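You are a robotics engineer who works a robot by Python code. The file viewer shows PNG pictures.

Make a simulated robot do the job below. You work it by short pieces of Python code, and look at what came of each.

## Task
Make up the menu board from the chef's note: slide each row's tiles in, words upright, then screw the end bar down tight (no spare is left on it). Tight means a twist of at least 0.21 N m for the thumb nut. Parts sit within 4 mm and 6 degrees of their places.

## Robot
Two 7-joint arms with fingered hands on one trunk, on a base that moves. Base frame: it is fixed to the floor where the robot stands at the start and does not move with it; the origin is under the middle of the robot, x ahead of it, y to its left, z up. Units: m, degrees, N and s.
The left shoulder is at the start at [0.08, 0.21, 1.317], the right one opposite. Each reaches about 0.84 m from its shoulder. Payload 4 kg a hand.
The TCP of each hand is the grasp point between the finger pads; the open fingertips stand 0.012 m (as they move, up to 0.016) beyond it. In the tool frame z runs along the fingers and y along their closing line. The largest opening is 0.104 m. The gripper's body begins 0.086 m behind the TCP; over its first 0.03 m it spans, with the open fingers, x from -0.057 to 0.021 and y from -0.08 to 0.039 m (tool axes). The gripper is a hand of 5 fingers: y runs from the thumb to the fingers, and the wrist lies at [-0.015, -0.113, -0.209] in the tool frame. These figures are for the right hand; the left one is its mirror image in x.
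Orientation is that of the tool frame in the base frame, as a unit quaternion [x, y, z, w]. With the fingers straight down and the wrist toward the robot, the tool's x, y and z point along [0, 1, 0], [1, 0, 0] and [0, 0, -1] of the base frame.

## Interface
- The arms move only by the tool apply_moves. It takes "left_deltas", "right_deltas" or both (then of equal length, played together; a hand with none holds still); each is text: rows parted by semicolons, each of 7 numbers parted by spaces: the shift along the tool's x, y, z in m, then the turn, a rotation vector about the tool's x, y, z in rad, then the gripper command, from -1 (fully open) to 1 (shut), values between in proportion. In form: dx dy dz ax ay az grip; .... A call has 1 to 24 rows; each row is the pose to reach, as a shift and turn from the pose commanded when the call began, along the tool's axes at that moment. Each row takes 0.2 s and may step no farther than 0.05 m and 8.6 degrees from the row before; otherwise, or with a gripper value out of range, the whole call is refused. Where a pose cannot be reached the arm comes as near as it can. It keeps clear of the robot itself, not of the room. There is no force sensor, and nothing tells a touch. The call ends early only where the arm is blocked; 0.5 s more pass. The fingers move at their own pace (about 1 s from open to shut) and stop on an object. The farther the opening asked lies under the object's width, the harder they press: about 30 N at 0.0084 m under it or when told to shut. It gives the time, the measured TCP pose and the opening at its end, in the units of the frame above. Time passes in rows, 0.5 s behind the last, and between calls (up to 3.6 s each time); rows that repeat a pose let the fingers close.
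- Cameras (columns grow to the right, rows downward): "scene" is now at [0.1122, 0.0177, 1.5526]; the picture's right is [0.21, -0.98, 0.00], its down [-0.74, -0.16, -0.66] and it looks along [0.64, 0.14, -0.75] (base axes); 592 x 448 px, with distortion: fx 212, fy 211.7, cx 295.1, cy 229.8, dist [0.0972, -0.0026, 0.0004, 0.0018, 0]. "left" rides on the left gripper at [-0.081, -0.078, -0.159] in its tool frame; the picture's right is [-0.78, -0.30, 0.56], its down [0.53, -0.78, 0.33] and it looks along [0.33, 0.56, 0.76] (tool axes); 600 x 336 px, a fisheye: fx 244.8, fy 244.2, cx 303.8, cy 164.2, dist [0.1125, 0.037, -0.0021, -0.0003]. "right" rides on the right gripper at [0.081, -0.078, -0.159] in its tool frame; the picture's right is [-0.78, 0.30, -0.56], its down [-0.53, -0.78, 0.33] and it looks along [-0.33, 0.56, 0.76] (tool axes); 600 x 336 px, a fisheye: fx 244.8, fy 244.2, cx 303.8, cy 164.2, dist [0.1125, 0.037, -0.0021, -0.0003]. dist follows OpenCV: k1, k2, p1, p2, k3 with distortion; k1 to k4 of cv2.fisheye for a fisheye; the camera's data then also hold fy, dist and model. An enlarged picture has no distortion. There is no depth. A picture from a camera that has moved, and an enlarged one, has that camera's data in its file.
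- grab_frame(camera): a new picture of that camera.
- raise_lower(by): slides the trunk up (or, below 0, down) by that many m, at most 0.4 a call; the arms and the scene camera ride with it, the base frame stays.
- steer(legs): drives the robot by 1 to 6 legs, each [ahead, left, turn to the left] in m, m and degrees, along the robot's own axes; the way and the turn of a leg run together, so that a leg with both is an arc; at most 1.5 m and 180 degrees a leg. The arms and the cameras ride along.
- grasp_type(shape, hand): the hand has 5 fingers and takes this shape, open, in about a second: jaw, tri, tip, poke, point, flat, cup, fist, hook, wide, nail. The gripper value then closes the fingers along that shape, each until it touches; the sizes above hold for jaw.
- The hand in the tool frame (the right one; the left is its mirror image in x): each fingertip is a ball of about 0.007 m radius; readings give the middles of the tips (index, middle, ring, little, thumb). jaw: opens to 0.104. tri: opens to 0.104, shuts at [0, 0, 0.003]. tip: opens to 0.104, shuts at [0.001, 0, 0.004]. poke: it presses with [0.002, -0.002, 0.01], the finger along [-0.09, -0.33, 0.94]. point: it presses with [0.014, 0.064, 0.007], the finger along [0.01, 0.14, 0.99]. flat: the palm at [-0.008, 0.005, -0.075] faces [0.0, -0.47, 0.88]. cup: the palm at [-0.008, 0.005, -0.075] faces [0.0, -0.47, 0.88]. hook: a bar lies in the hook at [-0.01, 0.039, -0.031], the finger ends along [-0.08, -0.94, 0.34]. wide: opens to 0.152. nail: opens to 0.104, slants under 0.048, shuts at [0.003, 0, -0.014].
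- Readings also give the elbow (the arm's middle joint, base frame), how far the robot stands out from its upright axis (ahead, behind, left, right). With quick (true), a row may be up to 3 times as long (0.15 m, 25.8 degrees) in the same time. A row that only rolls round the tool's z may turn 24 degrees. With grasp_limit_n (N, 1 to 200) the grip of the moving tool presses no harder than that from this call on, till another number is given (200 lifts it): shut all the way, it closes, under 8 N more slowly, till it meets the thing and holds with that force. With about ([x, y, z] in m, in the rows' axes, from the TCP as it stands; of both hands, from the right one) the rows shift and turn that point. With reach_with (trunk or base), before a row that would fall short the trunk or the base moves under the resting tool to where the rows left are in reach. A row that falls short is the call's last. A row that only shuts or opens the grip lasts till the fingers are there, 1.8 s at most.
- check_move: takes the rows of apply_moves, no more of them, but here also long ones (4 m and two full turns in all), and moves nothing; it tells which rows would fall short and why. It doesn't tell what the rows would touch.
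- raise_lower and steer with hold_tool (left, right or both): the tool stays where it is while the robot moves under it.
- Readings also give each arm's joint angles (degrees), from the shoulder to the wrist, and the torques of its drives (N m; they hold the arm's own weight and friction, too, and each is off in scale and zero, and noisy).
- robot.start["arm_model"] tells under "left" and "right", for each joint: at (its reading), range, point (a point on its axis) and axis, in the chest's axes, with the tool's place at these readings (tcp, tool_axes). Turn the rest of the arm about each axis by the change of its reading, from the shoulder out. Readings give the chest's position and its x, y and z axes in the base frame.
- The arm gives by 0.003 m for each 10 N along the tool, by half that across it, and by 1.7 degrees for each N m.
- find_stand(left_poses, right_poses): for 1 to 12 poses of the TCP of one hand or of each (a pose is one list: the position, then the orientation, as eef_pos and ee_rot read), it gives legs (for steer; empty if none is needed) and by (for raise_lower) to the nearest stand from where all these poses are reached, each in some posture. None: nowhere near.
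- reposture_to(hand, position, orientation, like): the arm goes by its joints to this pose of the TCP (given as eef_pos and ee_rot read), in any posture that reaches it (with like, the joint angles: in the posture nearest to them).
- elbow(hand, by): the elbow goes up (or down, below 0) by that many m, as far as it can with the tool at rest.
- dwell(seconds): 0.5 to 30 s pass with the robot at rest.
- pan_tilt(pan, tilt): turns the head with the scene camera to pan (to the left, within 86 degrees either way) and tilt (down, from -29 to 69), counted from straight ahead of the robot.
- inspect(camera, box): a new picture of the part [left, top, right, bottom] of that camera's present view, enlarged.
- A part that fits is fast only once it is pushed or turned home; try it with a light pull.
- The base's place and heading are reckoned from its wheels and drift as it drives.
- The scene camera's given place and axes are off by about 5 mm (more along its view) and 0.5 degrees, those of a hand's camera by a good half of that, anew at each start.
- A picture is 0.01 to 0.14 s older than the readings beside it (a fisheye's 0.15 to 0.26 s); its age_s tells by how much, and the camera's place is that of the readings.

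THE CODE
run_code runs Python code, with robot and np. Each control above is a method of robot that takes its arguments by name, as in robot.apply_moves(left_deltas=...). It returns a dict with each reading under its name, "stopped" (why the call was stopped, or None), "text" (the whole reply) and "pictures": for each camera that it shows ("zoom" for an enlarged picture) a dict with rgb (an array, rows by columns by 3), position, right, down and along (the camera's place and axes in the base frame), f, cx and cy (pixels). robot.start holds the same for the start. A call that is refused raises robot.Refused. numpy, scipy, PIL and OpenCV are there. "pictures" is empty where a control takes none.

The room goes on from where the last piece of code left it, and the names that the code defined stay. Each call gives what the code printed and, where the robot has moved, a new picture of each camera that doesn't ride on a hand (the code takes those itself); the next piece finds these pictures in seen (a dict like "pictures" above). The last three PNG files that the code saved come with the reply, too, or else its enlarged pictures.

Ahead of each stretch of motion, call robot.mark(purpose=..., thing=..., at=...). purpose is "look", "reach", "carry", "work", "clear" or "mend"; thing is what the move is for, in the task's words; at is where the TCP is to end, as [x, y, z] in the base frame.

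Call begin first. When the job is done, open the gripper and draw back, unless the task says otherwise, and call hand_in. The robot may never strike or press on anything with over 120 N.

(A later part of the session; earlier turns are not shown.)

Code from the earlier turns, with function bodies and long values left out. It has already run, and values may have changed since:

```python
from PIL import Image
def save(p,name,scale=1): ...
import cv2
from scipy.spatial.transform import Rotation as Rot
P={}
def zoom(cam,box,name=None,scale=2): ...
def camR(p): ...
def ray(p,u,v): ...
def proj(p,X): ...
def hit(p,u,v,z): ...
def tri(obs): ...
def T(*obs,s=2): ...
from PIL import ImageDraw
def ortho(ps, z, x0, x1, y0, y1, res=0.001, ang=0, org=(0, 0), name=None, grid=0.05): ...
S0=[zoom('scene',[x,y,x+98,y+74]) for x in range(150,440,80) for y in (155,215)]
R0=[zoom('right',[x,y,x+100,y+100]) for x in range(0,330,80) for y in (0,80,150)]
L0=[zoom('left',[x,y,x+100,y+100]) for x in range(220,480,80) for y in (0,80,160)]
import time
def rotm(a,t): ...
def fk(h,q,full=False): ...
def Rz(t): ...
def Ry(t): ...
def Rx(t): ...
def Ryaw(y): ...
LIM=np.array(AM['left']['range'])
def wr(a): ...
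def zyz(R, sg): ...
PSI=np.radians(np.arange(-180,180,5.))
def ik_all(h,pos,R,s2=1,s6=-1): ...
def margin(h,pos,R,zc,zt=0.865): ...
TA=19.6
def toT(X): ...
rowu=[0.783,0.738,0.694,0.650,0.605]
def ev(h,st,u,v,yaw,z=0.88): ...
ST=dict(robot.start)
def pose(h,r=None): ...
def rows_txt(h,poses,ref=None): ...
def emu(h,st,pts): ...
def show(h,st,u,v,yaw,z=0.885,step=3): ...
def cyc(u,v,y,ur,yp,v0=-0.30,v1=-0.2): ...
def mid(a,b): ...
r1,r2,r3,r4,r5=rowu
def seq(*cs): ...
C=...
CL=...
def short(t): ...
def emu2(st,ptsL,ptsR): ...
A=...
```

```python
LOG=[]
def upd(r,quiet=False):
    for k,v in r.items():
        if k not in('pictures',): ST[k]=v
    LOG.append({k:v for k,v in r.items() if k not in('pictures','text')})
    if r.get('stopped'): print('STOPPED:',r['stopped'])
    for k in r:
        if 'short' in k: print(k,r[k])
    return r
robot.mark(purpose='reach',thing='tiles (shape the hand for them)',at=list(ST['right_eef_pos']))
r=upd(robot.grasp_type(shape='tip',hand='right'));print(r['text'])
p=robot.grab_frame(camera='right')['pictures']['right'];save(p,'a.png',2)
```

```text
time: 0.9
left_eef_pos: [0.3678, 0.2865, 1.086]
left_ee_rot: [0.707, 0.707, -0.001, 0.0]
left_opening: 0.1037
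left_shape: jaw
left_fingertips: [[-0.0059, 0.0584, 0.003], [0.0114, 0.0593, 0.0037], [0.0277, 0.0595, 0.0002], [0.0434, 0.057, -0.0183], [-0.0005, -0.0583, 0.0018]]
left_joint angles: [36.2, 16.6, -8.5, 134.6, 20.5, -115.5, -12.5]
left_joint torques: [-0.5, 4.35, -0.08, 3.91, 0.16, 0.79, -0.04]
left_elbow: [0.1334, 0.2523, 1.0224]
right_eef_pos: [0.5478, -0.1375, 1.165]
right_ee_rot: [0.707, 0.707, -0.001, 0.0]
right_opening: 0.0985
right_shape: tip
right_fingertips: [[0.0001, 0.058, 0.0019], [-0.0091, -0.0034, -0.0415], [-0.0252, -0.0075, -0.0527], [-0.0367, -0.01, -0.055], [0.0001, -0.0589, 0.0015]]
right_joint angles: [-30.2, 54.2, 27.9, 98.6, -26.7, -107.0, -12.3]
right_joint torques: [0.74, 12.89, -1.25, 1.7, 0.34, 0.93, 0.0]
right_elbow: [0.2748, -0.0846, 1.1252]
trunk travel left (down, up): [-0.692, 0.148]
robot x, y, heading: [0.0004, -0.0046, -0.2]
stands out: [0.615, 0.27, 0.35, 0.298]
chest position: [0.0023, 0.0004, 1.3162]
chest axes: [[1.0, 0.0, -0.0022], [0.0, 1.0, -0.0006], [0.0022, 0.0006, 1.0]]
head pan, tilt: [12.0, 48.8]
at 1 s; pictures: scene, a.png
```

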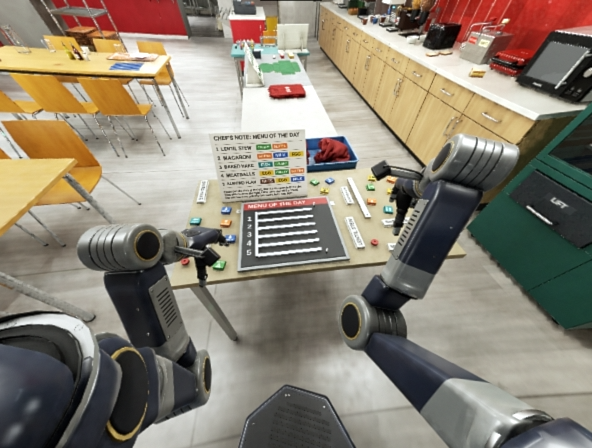

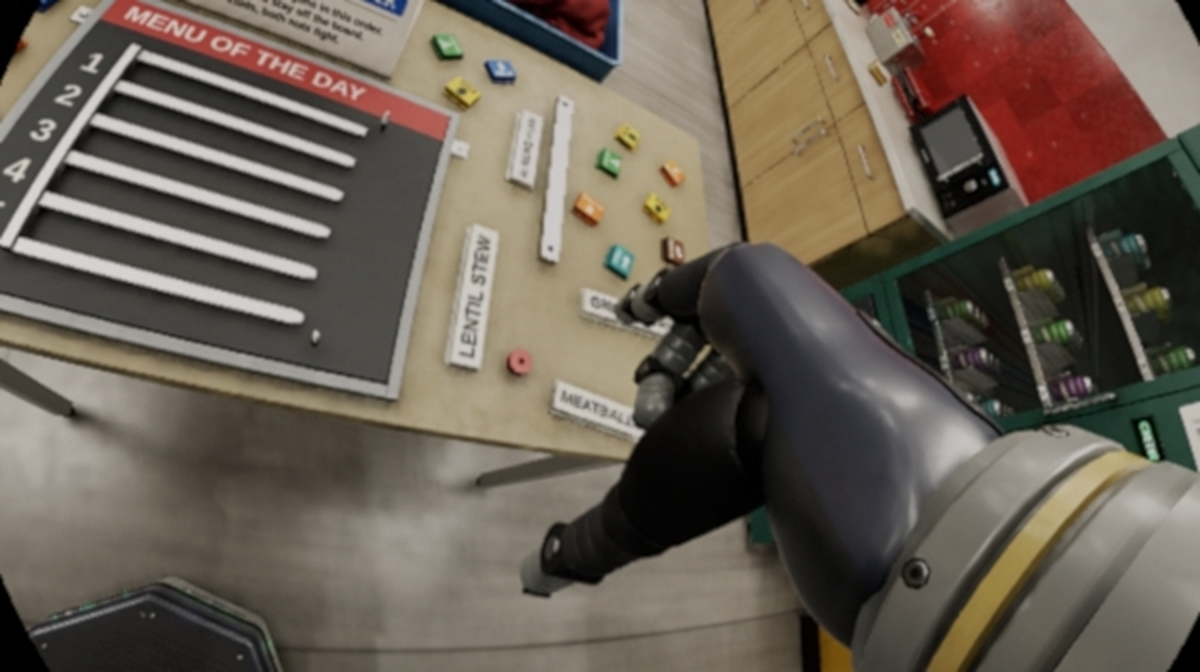

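```python
def fromT(X): return Rz(np.radians(TA))@np.array(X,float)
robot.mark(purpose='reach',thing='BAKED HAKE tile',at=[float(x) for x in fromT([0.99,0.318,0.88])])
r=upd(robot.grasp_type(shape='tri',hand='left'));print(r['left_fingertips'],r['left_opening'])
b=fromT([0.325,0.125,0]);print(b)
r=upd(robot.steer(legs=[[float(b[0]),float(b[1]),0]]));print(r['text'])
```

```text
[[-0.009, 0.0573, 0.0022], [0.0089, 0.059, 0.0032], [0.0252, -0.0077, -0.0529], [0.0366, -0.0089, -0.0547], [-0.0005, -0.0583, 0.0018]] 0.1023
[0.2642 0.2268 0.    ]
time: 4.7
left_eef_pos: [0.6308, 0.5055, 1.0838]
left_ee_rot: [0.707, 0.707, -0.001, 0.0]
left_opening: 0.1023
left_shape: tri
left_fingertips: [[-0.009, 0.0573, 0.0022], [0.0089, 0.059, 0.0032], [0.0251, -0.0072, -0.0556], [0.0377, -0.0072, -0.0621], [-0.0003, -0.06, 0.0023]]
left_joint angles: [36.2, 16.3, -8.5, 134.7, 20.5, -115.4, -12.5]
left_joint torques: [0.15, 3.98, 0.24, 4.22, 0.24, 0.67, -0.07]
left_elbow: [0.3957, 0.4727, 1.0235]
right_eef_pos: [0.8134, 0.0814, 1.1643]
right_ee_rot: [0.708, 0.706, -0.001, 0.0]
right_opening: 0.0981
right_shape: tip
right_fingertips: [[0.0001, 0.058, 0.0019], [-0.0089, -0.0023, -0.0473], [-0.0248, -0.0072, -0.0557], [-0.0368, -0.0078, -0.0609], [-0.0009, -0.0594, 0.0028]]
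right_joint angles: [-30.3, 54.3, 27.9, 98.5, -26.7, -107.0, -12.2]
right_joint torques: [0.39, 12.41, -1.5, 2.23, 0.28, 0.82, -0.01]
right_elbow: [0.544, 0.1377, 1.1271]
trunk travel left (down, up): [-0.692, 0.148]
robot x, y, heading: [0.2654, 0.2207, -0.3]
stands out: [0.615, 0.27, 0.35, 0.297]
chest position: [0.2688, 0.2217, 1.3178]
chest axes: [[1.0, -0.0021, -0.0025], [0.0021, 1.0, -0.0008], [0.0025, 0.0008, 1.0]]
head pan, tilt: [12.0, 48.8]
at 5 s; pictures: scene
```

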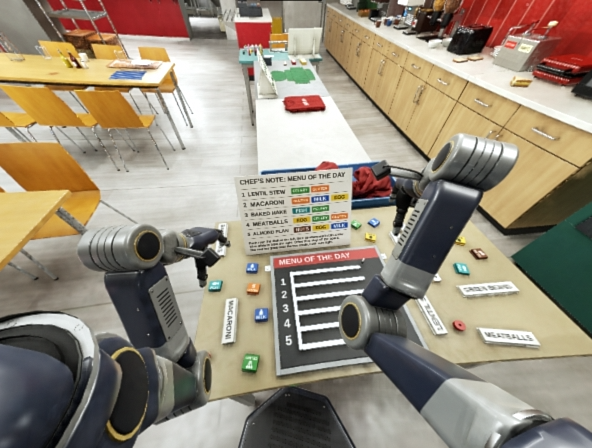

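```python
S1=[zoom('scene',[x,y,x+98,y+74]) for x in range(190,520,80) for y in (205,265,325)]
R1=[zoom('right',[x,y,x+100,y+100]) for x in range(0,330,80) for y in (0,80,160,236)]
L1=[zoom('left',[x,y,x+100,y+100]) for x in range(220,500,80) for y in (0,80,160,236)]
for c in ('left','right'): save(robot.grab_frame(camera=c)['pictures'][c],c+'.png',2)
ortho(S1,0.876,0.48,1.12,-0.7,0.38,res=0.0008,ang=TA,name='a');
```

```text
Traceback (most recent call last):
  File "code16", line 2, in <module>
    S1=[zoom('scene',[x,y,x+98,y+74]) for x in range(190,520,80) for y in (205,265,325)]
        ~~~~^^^^^^^^^^^^^^^^^^^^^^^^^
  File "code4", line 6, in zoom
    r=robot.inspect(camera=cam,box=[int(b) for b in box]); p=r['pictures']['zoom']
Refused: 608 is not a number from 0 to 592
at 5 s; pictures: 107_zoom.png, 108_zoom.png, 109_zoom.png
```

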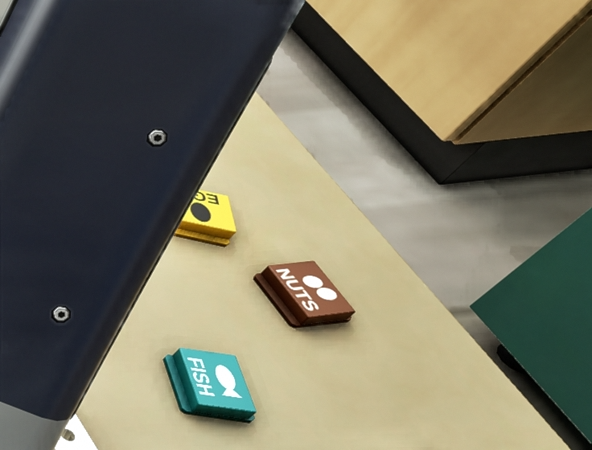

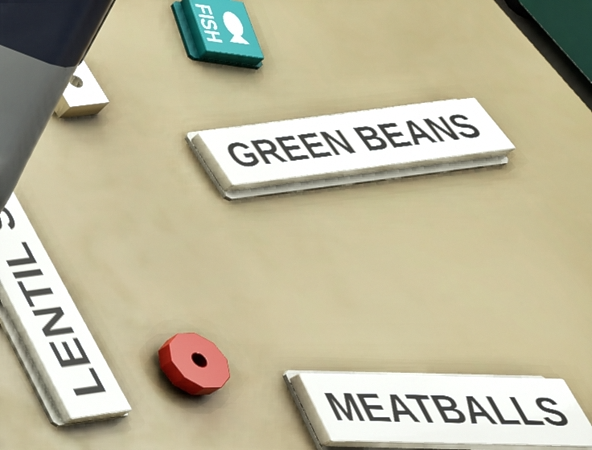

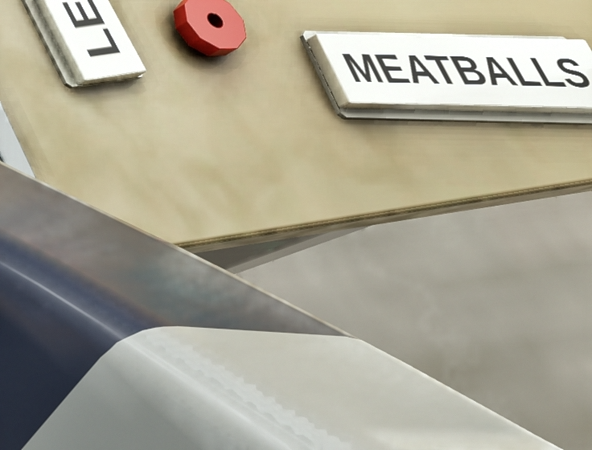

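```python
S1=[zoom('scene',[x,y,x+98,y+74]) for x in range(170,491,80) for y in (205,265,325)]
R1=[zoom('right',[x,y,x+100,y+100]) for x in range(0,330,80) for y in (0,80,160,236)]
L1=[zoom('left',[x,y,x+100,y+100]) for x in range(220,500,80) for y in (0,80,160,236)]
for c in ('left','right'): save(robot.grab_frame(camera=c)['pictures'][c],c+'.png',2)
ortho(S1,0.876,0.48,1.12,-0.7,0.38,res=0.0008,ang=TA,name='a');
```

```text
at 5 s; pictures: left.png, right.png, a.png
```

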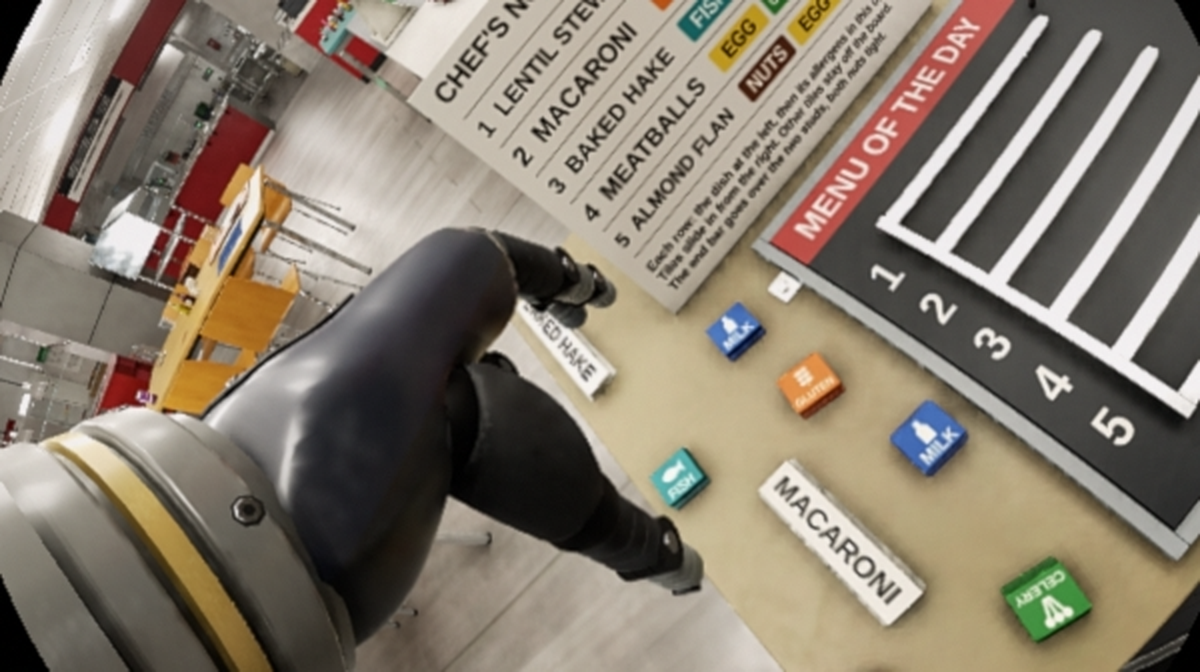

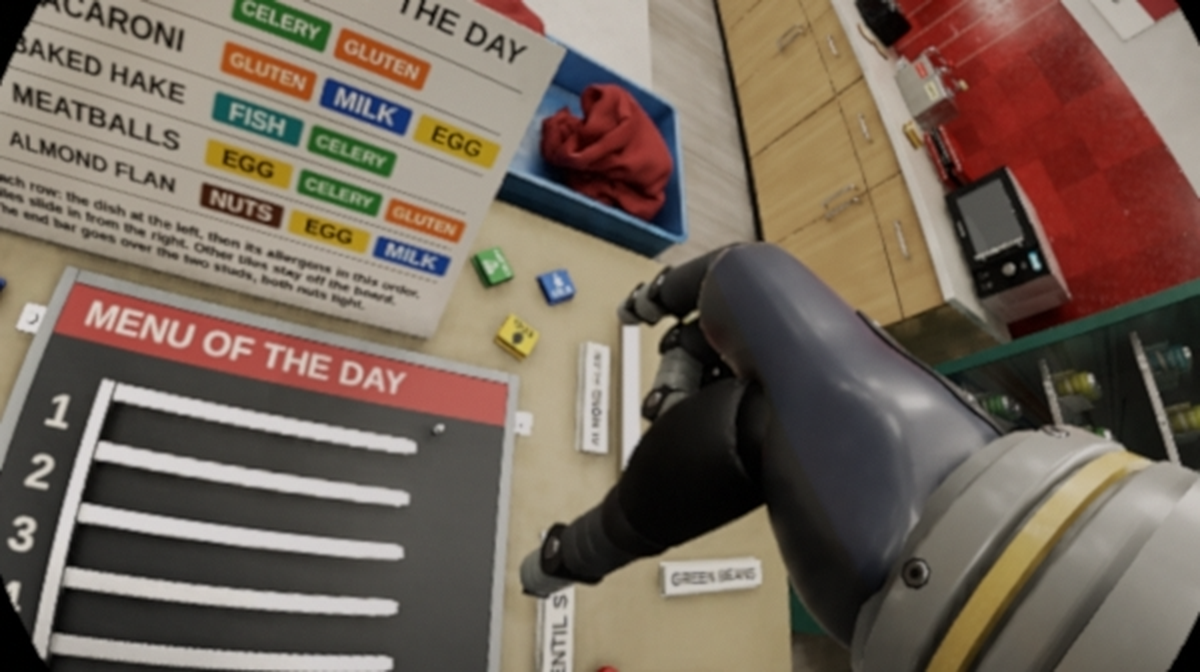

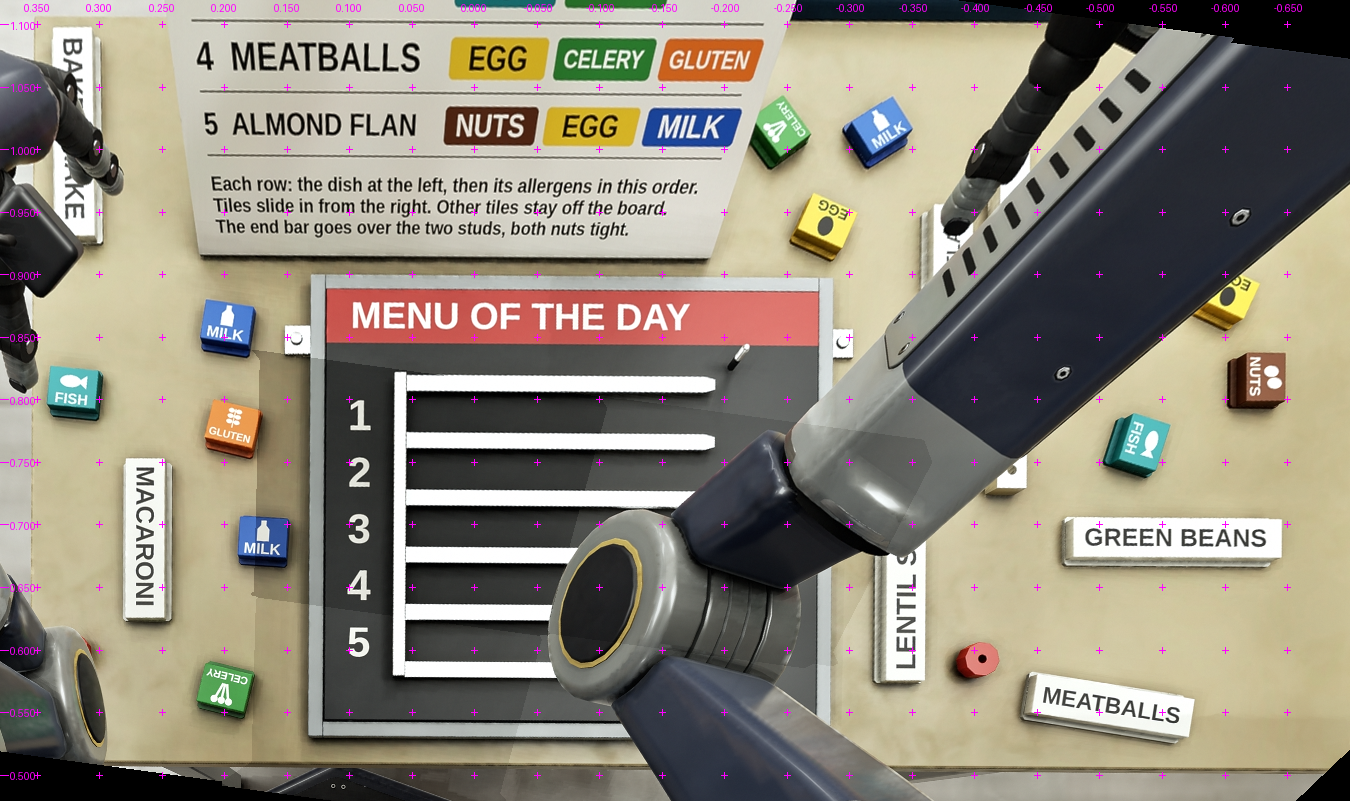

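```python
zoom('left',[250,140,330,220],'l2');zoom('left',[340,140,430,230],'l3');zoom('left',[370,190,500,320],'l4');
```

```text
at 5 s; pictures: l2.png, l3.png, l4.png
```

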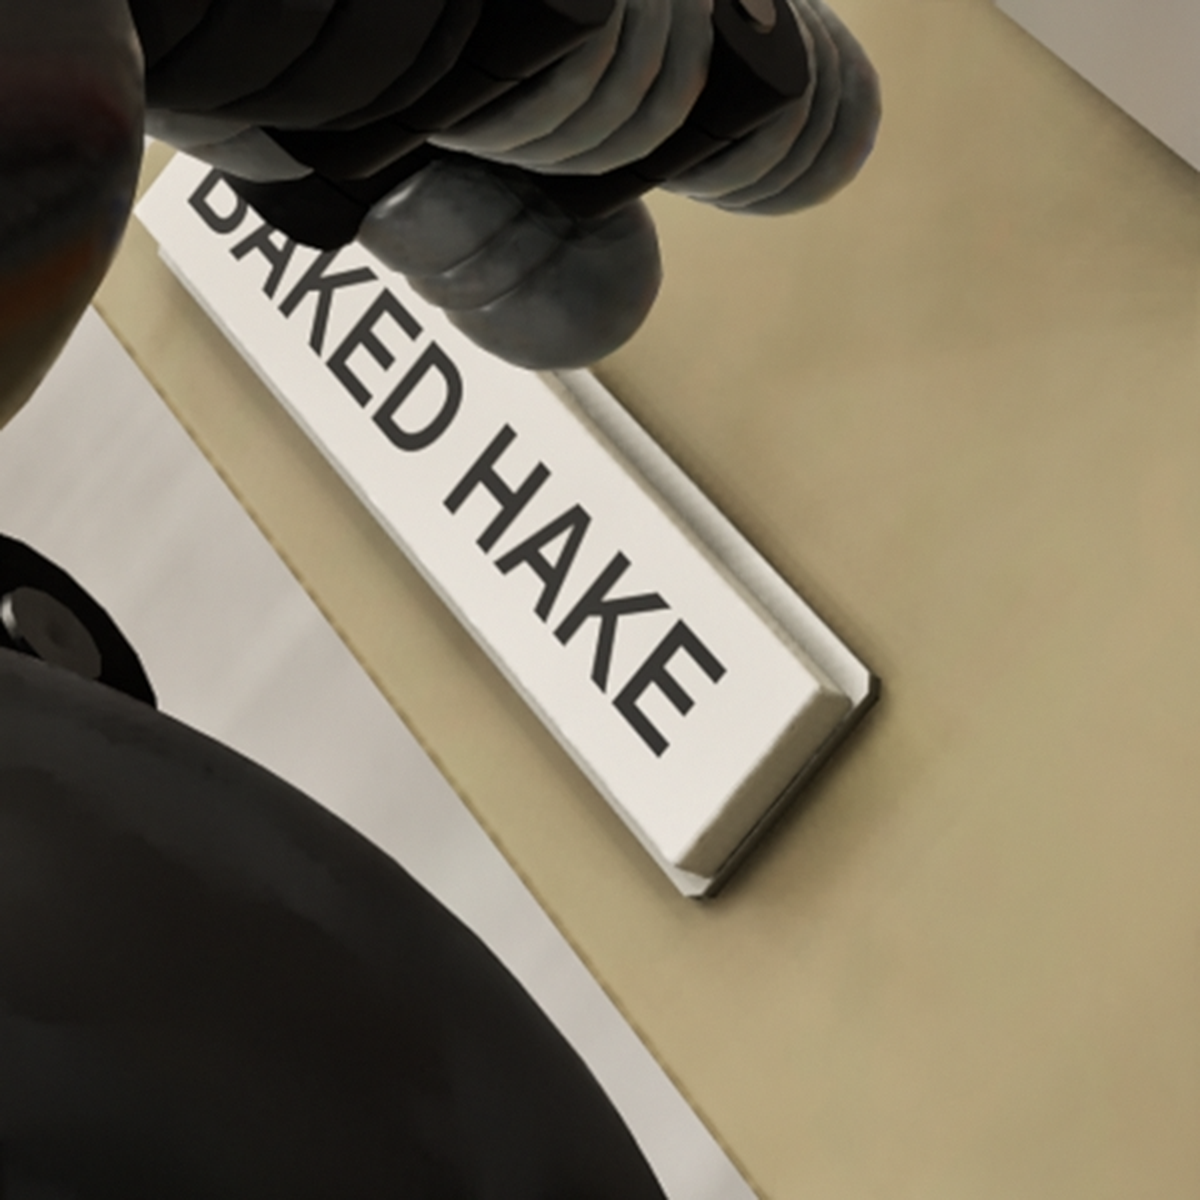

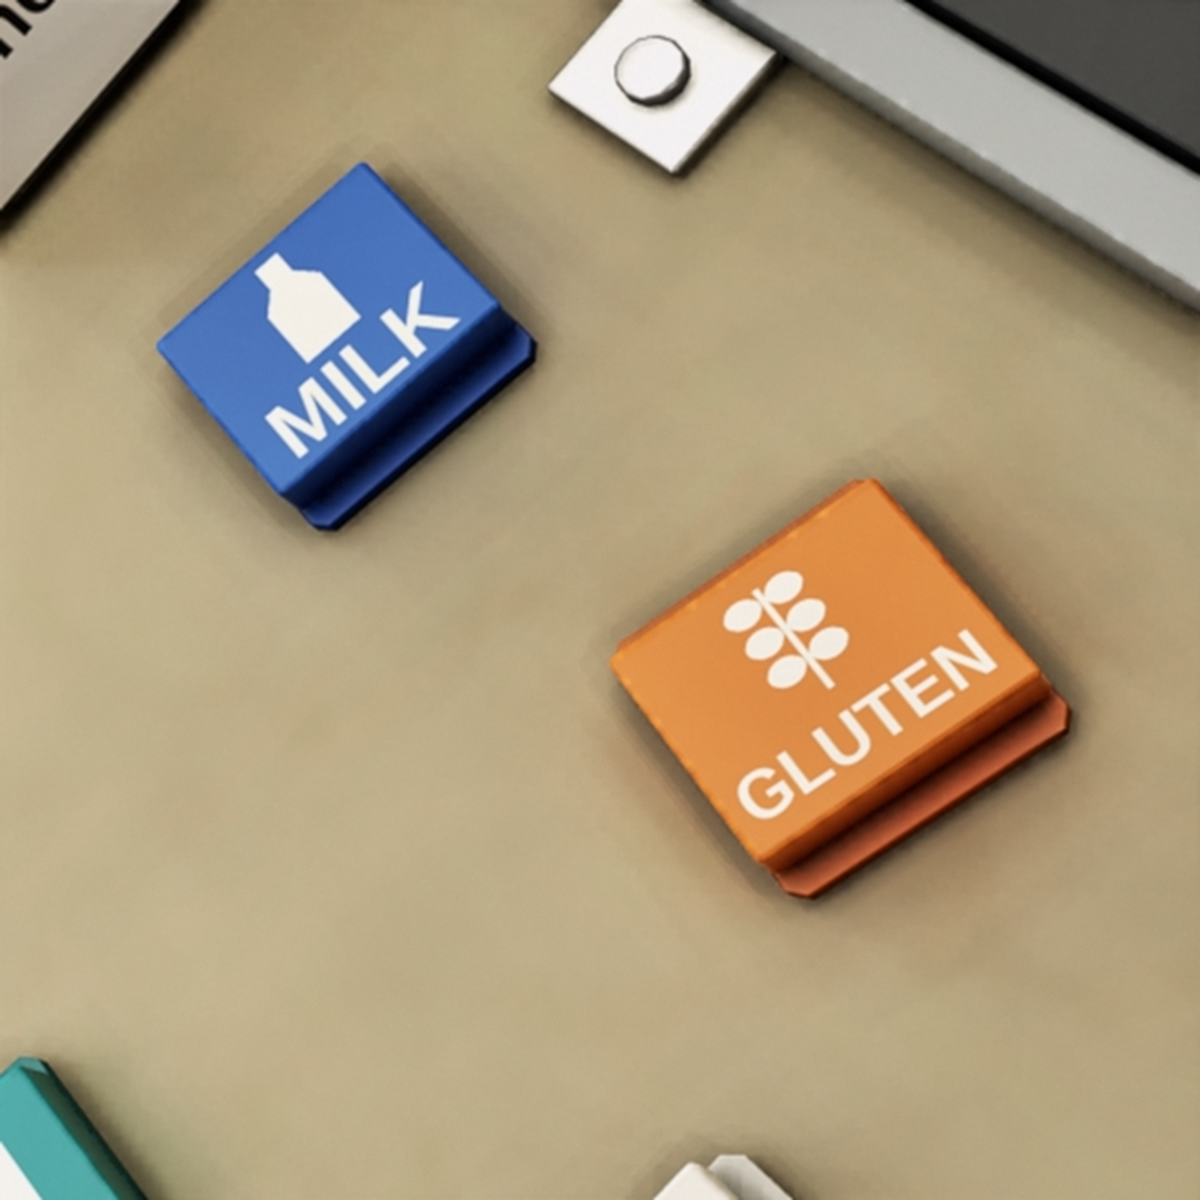

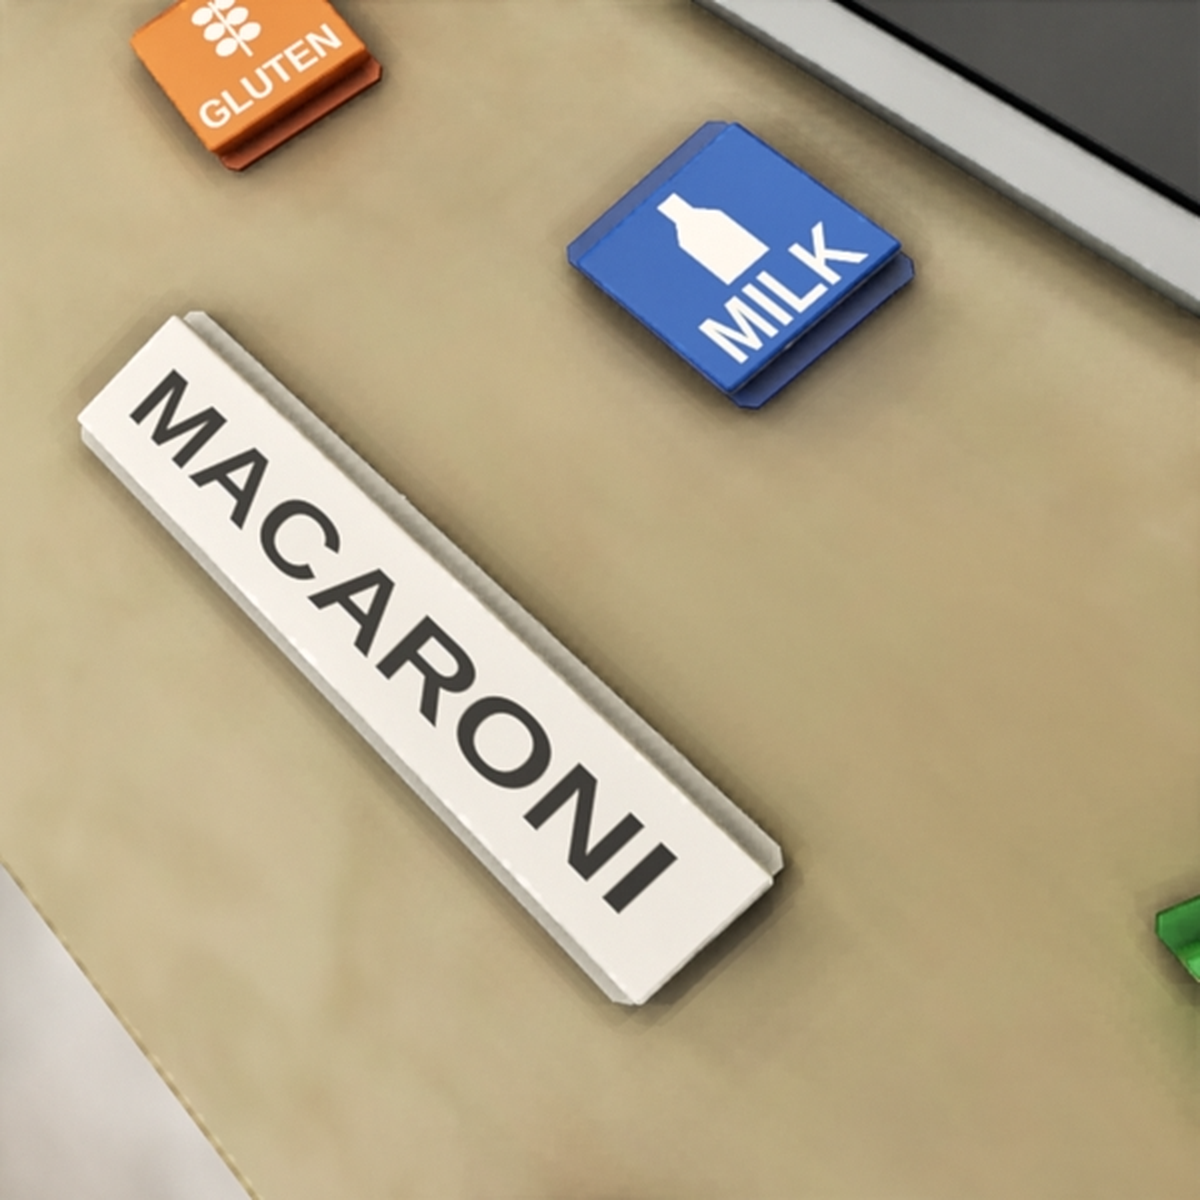

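```python
from scipy.optimize import least_squares
VW={}
def addview(name,cam,ps,stand): VW[name]=dict(cam=cam,ps=ps,stand=stand,pos=np.array(ps[0]['position'],float),R=Rot.from_matrix(camR(ps[0]).T).as_matrix())
for n,c,ps_,s in [('S0','scene',S0,0),('R0','right',R0,0),('L0','left',L0,0),('S1','scene',S1,1),('R1','right',R1,1),('L1','left',L1+[P['l2'],P['l3'],P['l4']],1)]: addview(n,c,ps_,s)
def patch(ps,c,th,z,hw,hh,res=0.00025):
    """c base-frame xy; th heading of 'up' in base frame; returns picture from the sharpest single source"""
    xs=np.arange(hh,-hh,-res)-res/2; ys=np.arange(hw,-hw,-res)-res/2
    X,Y=np.meshgrid(xs,ys,indexing='ij'); cs,sn=np.cos(np.radians(th)),np.sin(np.radians(th))
    W=np.stack([c[0]+cs*X-sn*Y,c[1]+sn*X+cs*Y,np.full(X.shape,z)],-1)
    cor=W[[0,0,-1,-1],[0,-1,0,-1]]; best=None
    for p in ps:
        uv=proj(p,cor); h,w=p['rgb'].shape[:2]
        if ((cor-p['position'])@np.array(p['along'])).min()<0.01: continue
        if uv.min()>=0 and uv[:,0].max()<=w-1 and uv[:,1].max()<=h-1 and (best is None or p['f']>best['f']): best=p
    if best is None:
        return ortho(ps,z,-hh,hh,-hw,hw,res=res,ang=th,org=c[:2])
    uv=proj(best,W.reshape(-1,3)).reshape(X.shape+(2,)).astype(np.float32)
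    return cv2.remap(best['rgb'],uv[...,0],uv[...,1],cv2.INTER_CUBIC)
def gray(im): return cv2.GaussianBlur(im.astype(np.float32).mean(2),(0,0),1.2)
def ncc(im,t):
    m=cv2.matchTemplate(gray(im),gray(t),cv2.TM_CCOEFF_NORMED); m[~np.isfinite(m)]=0; i,j=np.unravel_index(m.argmax(),m.shape)
    if i in(0,m.shape[0]-1) or j in (0,m.shape[1]-1): return 0,0,0
    di=0.5*(m[i-1,j]-m[i+1,j])/(m[i-1,j]-2*m[i,j]+m[i+1,j]); dj=0.5*(m[i,j-1]-m[i,j+1])/(m[i,j-1]-2*m[i,j]+m[i,j+1])
    return float(m[i,j]),i+di-(m.shape[0]-1)/2,j+dj-(m.shape[1]-1)/2
TL={'MilkB':(0.862,0.196,-11,.04),'GluC':(0.782,0.191,-13,.04),'MilkC':(0.690,0.169,-3,.04),'FishB':(0.810,0.319,-5,.04),'CelC':(0.571,0.199,167,.04),
'Mac':(0.690,0.263,-90,.128),'Hake':(1.012,0.32,-90,.168),'CelA':(1.018,-0.246,125,.04),'MilkA':(1.018,-0.324,24,.04),'EggA':(0.943,-0.282,160,.04),
'FishA':(0.766,-0.533,-108,.04),'Nuts':(0.818,-0.631,-90,.04),'Beans':(0.69,-0.562,0,.168),'Meat':(0.556,-0.509,-10,.128),'Lentil':(0.68,-0.344,90,.168),
'Flan':(0.891,-0.377,90,.128),'EggB':(1.005,-0.543,-110,.04),'CelB':(0.932,-0.51,-102,.04),'GluA':(0.974,-0.628,-45,.04),'EggC':(0.885,-0.598,155,.04),'GluB':(0.83,-0.482,160,.04)}
PT={}
for k,(u,v,th,L) in TL.items():
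    if L<0.05: PT[k]=dict(c=fromT([u,v,0])[:2],th=th+TA,hw=0.015,hh=0.011,lev='tile')
    else:
        for s in (-1,1):
            d=Rz(np.radians(th))@np.array([0,s*(L/2-0.03),0]); PT[k+str(s)]=dict(c=fromT(np.array([u,v,0])+d)[:2],th=th+TA,hw=0.02,hh=0.011,lev='tile')
for i,u in enumerate([0.787,0.742,0.697,0.652,0.607]): PT['d%d'%i]=dict(c=fromT([u,0.092,0])[:2],th=TA,hw=0.014,hh=0.017,lev='face')
for i,v in enumerate([0.08,0.02,-0.04,-0.10,-0.155]): PT['t%d'%i]=dict(c=fromT([0.867,v,0])[:2],th=TA,hw=0.022,hh=0.015,lev='face')
for i in range(6): PT['e%d'%i]=dict(c=fromT([0.811-0.0452*i,-0.186,0])[:2],th=TA,hw=0.012,hh=0.011,lev='rail')
for i in range(1,5): PT['j%d'%i]=dict(c=fromT([0.811-0.0452*i,0.056,0])[:2],th=TA,hw=0.014,hh=0.014,lev='rail')
ZL={'tile':0.876,'face':0.876,'rail':0.883}
OBS=[]
def camdir(vn,X): d=VW[vn]['R'].T@(np.array(X)-VW[vn]['pos']); return d/np.linalg.norm(d)
tiles=[]
for k,q in PT.items():
    z=ZL[q['lev']];M=0.014
    ims={vn:patch(VW[vn]['ps'],q['c'],q['th'],z,q['hw']+M,q['hh']+M) for vn in VW}
    m=int(round(M/0.00025)); best=None
    for ref in ['S1','R1','L1','R0','S0']:
        t=ims[ref][m:-m,m:-m]
        if (t.max(2)==0).mean()>0.01 and ref!='S1' and (ims[ref].max(2)==0).mean()>0.1 or gray(t).std()<12: continue
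        rs={vn:ncc(ims[vn],t) for vn in VW}; n=sum(r[0]>0.85 for r in rs.values())
        if best is None or n>best[0]: best=(n,ref,rs,t)
    if best is None or best[0]<2: print(k,'none');continue
    q['tpl']=best[3]; q['ref']=best[1]
    for vn,(s,di,dj) in best[2].items():
        if s>0.85:
            X=np.r_[q['c'],z]+Rz(np.radians(q['th']))@np.array([-di*0.00025,-dj*0.00025,0]); OBS.append((k,vn,camdir(vn,X)))
    print(k,best[1],{vn:(round(s,2),round(-di/4,1),round(-dj/4,1)) for vn,(s,di,dj) in best[2].items() if s>0.85})
```

```text
loat64(-6.8))}
MilkA S1 {'S0': (0.99, np.float64(-1.3), np.float64(0.8)), 'R0': (0.98, np.float64(-2.7), np.float64(8.2)), 'S1': (1.0, np.float64(0.0), np.float64(0.0)), 'R1': (0.99, np.float64(7.0), np.float64(1.9))}
EggA R1 {'S0': (0.96, np.float64(6.3), np.float64(6.1)), 'R0': (0.97, np.float64(10.9), np.float64(2.3)), 'L0': (1.0, np.float64(-2.8), np.float64(-12.8)), 'S1': (0.96, np.float64(4.8), np.float64(5.6)), 'R1': (1.0, np.float64(0.0), np.float64(0.0)), 'L1': (1.0, np.float64(-1.8), np.float64(11.0))}
FishA S1 {'S0': (0.99, np.float64(0.6), np.float64(-1.3)), 'R0': (0.99, np.float64(-7.8), np.float64(-1.4)), 'S1': (1.0, np.float64(0.0), np.float64(-0.0))}
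Nuts S1 {'R0': (0.98, np.float64(-9.3), np.float64(1.0)), 'S1': (1.0, np.float64(0.0), np.float64(0.0))}
Beans-1 S1 {'S1': (1.0, np.float64(-0.0), np.float64(-0.0)), 'R1': (0.99, np.float64(10.2), np.float64(4.6))}
Beans1 S1 {'S1': (1.0, np.float64(0.0), np.float64(-0.0)), 'R1': (0.99, np.float64(9.9), np.float64(4.1))}
Meat-1 S1 {'R0': (0.99, np.float64(3.8), np.float64(6.5)), 'S1': (1.0, np.float64(-0.0), np.float64(-0.0))}
Meat1 S1 {'R0': (0.98, np.float64(3.3), np.float64(5.7)), 'S1': (1.0, np.float64(0.0), np.float64(-0.0))}
Lentil-1 R0 {'S0': (0.99, np.float64(-4.9), np.float64(1.8)), 'R0': (1.0, np.float64(-0.0), np.float64(-0.0))}
Lentil1 S1 {'S0': (0.99, np.float64(-0.1), np.float64(1.6)), 'R0': (0.98, np.float64(4.0), np.float64(-2.2)), 'L0': (0.99, np.float64(3.3), np.float64(-0.8)), 'S1': (1.0, np.float64(-0.0), np.float64(0.0)), 'R1': (0.99, np.float64(2.7), np.float64(-9.9))}
Flan-1 R1 {'S0': (0.98, np.float64(-4.5), np.float64(8.5)), 'R0': (0.99, np.float64(2.1), np.float64(10.2)), 'R1': (1.0, np.float64(0.0), np.float64(-0.0))}
Flan1 R1 {'S0': (0.97, np.float64(-4.2), np.float64(9.3)), 'R0': (0.99, np.float64(1.9), np.float64(9.6)), 'R1': (1.0, np.float64(0.0), np.float64(-0.0))}
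EggB S1 {'S1': (1.0, np.float64(0.0), np.float64(-0.0)), 'R1': (0.87, np.float64(1.2), np.float64(-5.4))}
CelB R0 {'S0': (0.99, np.float64(8.5), np.float64(2.6)), 'R0': (1.0, np.float64(-0.0), np.float64(0.0))}
GluA R0 {'S0': (0.98, np.float64(8.1), np.float64(-7.3)), 'R0': (1.0, np.float64(0.0), np.float64(-0.0))}
EggC R1 {'S0': (0.88, np.float64(-5.9), np.float64(-5.0)), 'R1': (1.0, np.float64(0.0), np.float64(0.0))}
GluB R0 {'S0': (0.97, np.float64(-1.8), np.float64(7.6)), 'R0': (1.0, np.float64(0.0), np.float64(-0.0))}
d0 S1 {'S0': (0.99, np.float64(-0.5), np.float64(0.3)), 'R0': (0.98, np.float64(-3.7), np.float64(-1.7)), 'L0': (1.0, np.float64(-0.3), np.float64(-0.6)), 'S1': (1.0, np.float64(-0.0), np.float64(-0.0)), 'R1': (1.0, np.float64(5.9), np.float64(-0.6)), 'L1': (1.0, np.float64(4.8), np.float64(3.3))}
d1 S1 {'S0': (0.99, np.float64(-0.8), np.float64(0.3)), 'R0': (0.98, np.float64(-2.8), np.float64(-1.9)), 'L0': (0.99, np.float64(0.4), np.float64(-0.4)), 'S1': (1.0, np.float64(0.0), np.float64(-0.0)), 'R1': (0.99, np.float64(6.4), np.float64(-0.7)), 'L1': (0.99, np.float64(5.1), np.float64(3.5))}
d2 S1 {'S0': (1.0, np.float64(-0.9), np.float64(0.3)), 'R0': (0.98, np.float64(-2.0), np.float64(-2.1)), 'L0': (0.96, np.float64(0.8), np.float64(-0.1)), 'S1': (1.0, np.float64(0.0), np.float64(-0.0)), 'R1': (0.99, np.float64(6.9), np.float64(-0.6)), 'L1': (1.0, np.float64(5.3), np.float64(3.6))}
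d3 S1 {'S0': (1.0, np.float64(-0.8), np.float64(0.3)), 'R0': (0.99, np.float64(-1.2), np.float64(-2.2)), 'L0': (1.0, np.float64(1.2), np.float64(-0.1)), 'S1': (1.0, np.float64(0.0), np.float64(-0.0)), 'R1': (0.99, np.float64(7.4), np.float64(-0.8)), 'L1': (1.0, np.float64(5.6), np.float64(3.7))}
d4 S1 {'S0': (1.0, np.float64(-0.7), np.float64(0.2)), 'R0': (0.94, np.float64(-0.2), np.float64(-2.4)), 'L0': (0.99, np.float64(1.9), np.float64(0.1)), 'S1': (1.0, np.float64(-0.0), np.float64(-0.0)), 'L1': (0.96, np.float64(6.0), np.float64(3.9))}
t0 S1 {'S0': (0.99, np.float64(-0.7), np.float64(0.5)), 'R0': (0.97, np.float64(-5.4), np.float64(-1.1)), 'L0': (0.99, np.float64(-1.7), np.float64(-0.6)), 'S1': (1.0, np.float64(-0.0), np.float64(0.0)), 'R1': (0.99, np.float64(4.8), np.float64(-0.2)), 'L1': (1.0, np.float64(4.0), np.float64(3.3))}
t1 S1 {'S0': (1.0, np.float64(-0.7), np.float64(0.5)), 'R0': (0.98, np.float64(-4.9), np.float64(-0.0)), 'L0': (0.99, np.float64(-1.7), np.float64(0.1)), 'S1': (1.0, np.float64(0.0), np.float64(0.0)), 'R1': (0.93, np.float64(5.2), np.float64(0.5)), 'L1': (0.99, np.float64(4.0), np.float64(3.6))}
t2 S1 {'S0': (0.99, np.float64(-0.7), np.float64(0.5)), 'R0': (0.98, np.float64(-4.6), np.float64(1.2)), 'L0': (0.99, np.float64(-1.7), np.float64(0.7)), 'S1': (1.0, np.float64(0.0), np.float64(-0.0)), 'R1': (0.99, np.float64(5.3), np.float64(1.3)), 'L1': (0.99, np.float64(3.9), np.float64(3.8))}
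t3 S1 {'S0': (0.99, np.float64(-0.6), np.float64(0.4)), 'R0': (0.98, np.float64(-3.9), np.float64(2.3)), 'L0': (0.99, np.float64(-1.2), np.float64(1.1)), 'S1': (1.0, np.float64(-0.0), np.float64(-0.0)), 'R1': (0.98, np.float64(5.6), np.float64(1.9)), 'L1': (0.97, np.float64(3.9), np.float64(4.1))}
t4 S1 {'S0': (0.99, np.float64(-0.6), np.float64(0.4)), 'R0': (0.99, np.float64(-3.6), np.float64(3.2)), 'L0': (0.99, np.float64(-1.1), np.float64(1.6)), 'S1': (1.0, np.float64(0.0), np.float64(-0.0)), 'R1': (0.99, np.float64(5.7), np.float64(2.4)), 'L1': (1.0, np.float64(3.7), np.float64(4.2))}
e0 S1 {'S0': (0.99, np.float64(-0.8), np.float64(0.2)), 'R0': (0.99, np.float64(-2.3), np.float64(3.5)), 'L0': (0.99, np.float64(-0.5), np.float64(2.2)), 'S1': (1.0, np.float64(-0.0), np.float64(0.0)), 'R1': (0.99, np.float64(6.5), np.float64(2.7)), 'L1': (0.99, np.float64(4.0), np.float64(4.8))}
e1 S1 {'S0': (0.99, np.float64(-0.6), np.float64(0.0)), 'R0': (0.99, np.float64(-1.2), np.float64(3.1)), 'L0': (1.0, np.float64(0.3), np.float64(2.1)), 'S1': (1.0, np.float64(-0.0), np.float64(0.0)), 'R1': (0.99, np.float64(7.3), np.float64(2.4)), 'L1': (0.99, np.float64(4.4), np.float64(4.8))}
e2 R1 {'S0': (0.96, np.float64(-8.3), np.float64(-2.3)), 'R0': (0.97, np.float64(-8.2), np.float64(0.7)), 'L0': (0.99, np.float64(-6.9), np.float64(-0.1)), 'R1': (1.0, np.float64(-0.0), np.float64(0.0)), 'L1': (1.0, np.float64(7.0), np.float64(-7.5))}
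e3 R1 {'S0': (0.95, np.float64(-9.0), np.float64(-2.0)), 'R0': (0.98, np.float64(-7.8), np.float64(0.5)), 'L0': (0.98, np.float64(-6.9), np.float64(-0.0)), 'R1': (1.0, np.float64(-0.0), np.float64(0.0))}
e4 R1 {'S0': (0.96, np.float64(-9.4), np.float64(-1.9)), 'R0': (0.99, np.float64(-7.5), np.float64(0.3)), 'L0': (0.98, np.float64(-6.9), np.float64(0.2)), 'R1': (1.0, np.float64(-0.0), np.float64(0.0))}
e5 R1 {'S0': (0.96, np.float64(-9.8), np.float64(-1.7)), 'R0': (0.98, np.float64(-7.1), np.float64(0.4)), 'L0': (0.98, np.float64(-6.8), np.float64(0.4)), 'R1': (1.0, np.float64(-0.0), np.float64(0.0))}
j1 S1 {'S0': (0.99, np.float64(-0.6), np.float64(1.0)), 'R0': (0.92, np.float64(-3.1), np.float64(1.6)), 'L0': (0.99, np.float64(-0.1), np.float64(-0.2)), 'S1': (1.0, np.float64(-0.0), np.float64(0.0)), 'R1': (0.94, np.float64(6.4), np.float64(1.4)), 'L1': (0.99, np.float64(4.9), np.float64(2.1))}
j2 S1 {'S0': (0.99, np.float64(-0.9), np.float64(1.0)), 'R0': (0.92, np.float64(-2.2), np.float64(1.4)), 'L0': (0.99, np.float64(0.3), np.float64(-0.1)), 'S1': (1.0, np.float64(-0.0), np.float64(-0.0)), 'R1': (0.95, np.float64(6.9), np.float64(1.3)), 'L1': (0.99, np.float64(5.2), np.float64(2.1))}
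j3 S1 {'S0': (0.99, np.float64(-1.0), np.float64(1.0)), 'R0': (0.91, np.float64(-1.4), np.float64(1.0)), 'L0': (1.0, np.float64(0.9), np.float64(0.0)), 'S1': (1.0, np.float64(0.0), np.float64(0.0)), 'R1': (0.96, np.float64(7.5), np.float64(1.3)), 'L1': (0.99, np.float64(5.5), np.float64(2.2))}
j4 S1 {'S0': (0.99, np.float64(-0.8), np.float64(1.0)), 'R0': (0.9, np.float64(-0.5), np.float64(0.9)), 'L0': (0.99, np.float64(1.5), np.float64(0.1)), 'S1': (1.0, np.float64(-0.0), np.float64(-0.0)), 'R1': (0.94, np.float64(8.0), np.float64(1.2)), 'L1': (0.89, np.float64(6.7), np.float64(2.5))}
at 5 s; pictures: none, as the robot has not moved
```

```python
from scipy.sparse import lil_matrix
CAMS=['scene','left','right']; LEV=['tile','face','rail']
CAL=dict(cam={c:np.zeros(6) for c in CAMS},stand={0:np.zeros(3)},view={})
SIGV=np.array([.0005]*3+[np.radians(.08)]*3)
def ba(verbose=True,thr=2.0):
    global OBS
    for it in range(3):
        vs=sorted({o[1] for o in OBS}); ks=sorted({o[0] for o in OBS}); sts=sorted({VW[v]['stand'] for v in vs}|{0})
        pi=np.array([ks.index(o[0]) for o in OBS]); vi=np.array([vs.index(o[1]) for o in OBS]); D=np.array([o[2] for o in OBS])
        li=np.array([LEV.index(PT[k]['lev']) for k in ks]); ci=np.array([CAMS.index(VW[v]['cam']) for v in vs]); si=np.array([sts.index(VW[v]['stand']) for v in vs])
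        Rv=np.array([VW[v]['R'] for v in vs]); Pv=np.array([VW[v]['pos'] for v in vs])
        e1=np.cross(D,[0,1,0.]);e1/=np.linalg.norm(e1,axis=1)[:,None];e2=np.cross(D,e1)
        n0=18;n1=n0+3*len(sts);n2=n1+6*len(vs);n3=n2+3
        x0=np.concatenate([np.concatenate([CAL['cam'][c] for c in CAMS]),np.concatenate([CAL['stand'].get(s,np.zeros(3)) for s in sts]),np.concatenate([CAL['view'].get(v,np.zeros(6)) for v in vs]),[ZL[l] for l in LEV],np.concatenate([PT[k].get('xy',PT[k]['c']) for k in ks])])
        sc=np.array([[.004,.004,.006]+[np.radians(.45)]*3]+[[.003]*3+[np.radians(.3)]*3]*2).ravel()
        ss=np.array([[1e-5]*3]+[[.01,.01,.01]]*(len(sts)-1)).ravel()
        def f(x):
            e=x[:n0].reshape(3,6)[ci]+x[n1:n2].reshape(-1,6); s=x[n0:n1].reshape(-1,3)[si]
            Rs=Rot.from_rotvec(np.c_[np.zeros((len(s),2)),s[:,2]]).as_matrix()
            R=Rs@Rv@Rot.from_rotvec(e[:,3:]).as_matrix(); p=np.einsum('nij,nj->ni',Rs,Pv+np.einsum('nij,nj->ni',Rv,e[:,:3]))+np.c_[s[:,:2],np.zeros(len(s))]
            X=np.c_[x[n3:].reshape(-1,2),x[n2:n3][li]]
            d=np.einsum('nji,nj->ni',R[vi],X[pi]-p[vi])
            r=np.c_[(d*e1).sum(1),(d*e2).sum(1)]/0.0002
            return np.concatenate([r.ravel(),x[:n0]/sc,x[n0:n1]/ss,(x[n1:n2].reshape(-1,6)/SIGV).ravel()])
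        x=x0.copy()
        for k in range(8):
            r=f(x); J=np.empty((len(r),len(x)))
            for j in range(len(x)):
                xx=x.copy();xx[j]+=1e-6;J[:,j]=(f(xx)-r)/1e-6
            w=np.ones(len(r)); m=2*len(OBS); rn=np.linalg.norm(r[:m].reshape(-1,2),axis=1)
            if k>0 or it>0: w[:m]=np.repeat(1/(1+(rn/2.5)**2),2)
            H=J.T@(J*w[:,None])+np.eye(len(x))*1e-3; dx=-np.linalg.solve(H,J.T@(w*r)); x+=dx
            if np.abs(dx).max()<2e-6: break
        r=f(x); rn=np.linalg.norm(r[:m].reshape(-1,2),axis=1)*0.2; sd=np.sqrt(np.diag(np.linalg.inv(H)))
        for i,c in enumerate(CAMS): CAL['cam'][c]=x[6*i:6*i+6]
        for i,s in enumerate(sts): CAL['stand'][s]=x[n0+3*i:n0+3*i+3]
        for i,v in enumerate(vs): CAL['view'][v]=x[n1+6*i:n1+6*i+6]
        for i,l in enumerate(LEV): ZL[l]=x[n2+i]
        for i,k in enumerate(ks): PT[k]['xy']=x[n3+2*i:n3+2*i+2]
        bad=rn>thr
        if not bad.any(): break
        if verbose: print('drop',[(OBS[i][0],OBS[i][1],round(rn[i],1)) for i in np.where(bad)[0]])
        OBS=[o for o,b in zip(OBS,bad) if not b]
    if verbose:
        print('rms mm',np.sqrt((rn**2).mean()).round(3),len(OBS))
        for i,c in enumerate(CAMS): print(c,(CAL['cam'][c][:3]*1e3).round(1),np.degrees(CAL['cam'][c][3:]).round(2),'sd',(sd[6*i:6*i+3]*1e3).round(1),np.degrees(sd[6*i+3:6*i+6]).round(2))
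        print('stand',{s:(v*1e3).round(1) for s,v in CAL['stand'].items()}); print({l:round(float(z),4) for l,z in ZL.items()},sd[n2:n3])
        for v in vs[-8:]: print(v,(CAL['view'][v][:3]*1e3).round(1),np.degrees(CAL['view'][v][3:]).round(2))
ba()
```

```text
drop [('MilkB', 'R1', np.float64(5.2)), ('MilkC', 'R1', np.float64(8.0)), ('CelA', 'L0', np.float64(17.7)), ('CelA', 'L1', np.float64(8.5)), ('EggA', 'L0', np.float64(18.8)), ('EggA', 'L1', np.float64(8.7)), ('EggB', 'S1', np.float64(13.1)), ('EggC', 'S0', np.float64(17.3)), ('e2', 'L1', np.float64(11.2)), ('j1', 'R0', np.float64(2.2)), ('j2', 'R0', np.float64(2.2)), ('j3', 'R0', np.float64(2.0))]
drop [('j4', 'R0', np.float64(2.1))]
rms mm 0.339 180
scene [-2.9 -2.   7.5] [-0.02 -0.01 -0.08] sd [2.  1.9 3.8] [0.07 0.13 0.15]
left [ 1.6 -0.1  0. ] [-0.14 -0.24 -0.1 ] sd [2.  2.4 2.1] [0.12 0.09 0.15]
right [ 1.1  0.9 -1.6] [ 0.02 -0.05  0.26] sd [2.4 2.  2.2] [0.12 0.09 0.15]
stand {0: array([ 0.,  0., -0.]), 1: array([-1.7, -1.3,  0.4])}
{'tile': 0.8712, 'face': 0.8732, 'rail': 0.8801} [0.0047 0.0047 0.0046]
L0 [-0.4  0.3 -0.4] [-0.02 -0.06  0.02]
L1 [ 0.5 -0.3  0.4] [ 0.01  0.04 -0.02]
R0 [ 0.6 -0.5 -0.4] [-0.    0.05  0.07]
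R1 [-0.6  0.6  0.4] [ 0.   -0.05 -0.06]
S0 [0.3 0.2 0. ] [0.01 0.01 0.  ]
S1 [-0.3 -0.2  0. ] [-0.01 -0.01 -0.01]
at 5 s; pictures: none, as the robot has not moved
```

```python
def fix(p,cam,view=None,stand=None):
    e=CAL['cam'][cam]+(CAL['view'][view] if view else 0); R=Rot.from_matrix(camR(p).T).as_matrix()
    pos=np.array(p['position'],float)+R@e[:3]; R=R@Rot.from_rotvec(e[3:]).as_matrix()
    if stand is not None:
        s=CAL['stand'][stand]; pos=Rz(s[2])@pos+np.r_[s[:2],0]; R=Rz(s[2])@R
    q=dict(p); q.update(position=pos,right=R[:,0],down=R[:,1],along=R[:,2]); return q
def wv(vn): return [fix(p,VW[vn]['cam'],vn,VW[vn]['stand']) for p in VW[vn]['ps']]
def ruler(im,res,step=0.005,col=(255,0,255)):
    im=Image.fromarray(im); d=ImageDraw.Draw(im); w,h=im.size
    for k in range(-40,41):
        x=w/2+k*step/res-.5; y=h/2+k*step/res-.5; L=10 if k%2==0 else 5
        d.line([x,0,x,L],fill=col); d.line([0,y,L,y],fill=col); d.line([x,h-L,x,h],fill=col); d.line([w-L,y,w,y],fill=col)
    return np.array(im)
def sheet(ims,name,cols=3):
    h=max(i.shape[0] for i in ims); w=max(i.shape[1] for i in ims); n=len(ims); rws=(n+cols-1)//cols
    o=np.zeros((h*rws,w*min(cols,n),3),np.uint8)
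    for k,i in enumerate(ims): o[k//cols*h:k//cols*h+i.shape[0],k%cols*w:k%cols*w+i.shape[1]]=i
    Image.fromarray(o).save(name+'.png')
ims=[ruler(patch(wv(vn),PT[k]['xy'],PT[k]['th'],ZL['tile'],0.03,0.03,0.00015),0.00015) for k,vn in [('MilkC','L1'),('GluC','L1'),('CelC','L1'),('FishB','L1'),('EggA','R1'),('Nuts','R0')]]
sheet(ims,'a')
c=(PT['Mac-1']['xy']+PT['Mac1']['xy'])/2
ims=[ruler(patch(wv(vn),c,PT['Mac1']['th'],ZL['tile'],0.09,0.03,0.00015),0.00015) for vn in ('L1','S1')]
c=(PT['Hake-1'].get('xy',PT['Hake-1']['c'])+PT['Hake1'].get('xy',PT['Hake1']['c']))/2
ims+=[ruler(patch(wv(vn),c,PT['Hake1']['th'],ZL['tile'],0.09,0.03,0.00015),0.00015) for vn in ('L1',)]
sheet(ims,'b',1)
```

```text
at 5 s; pictures: a.png, b.png
```

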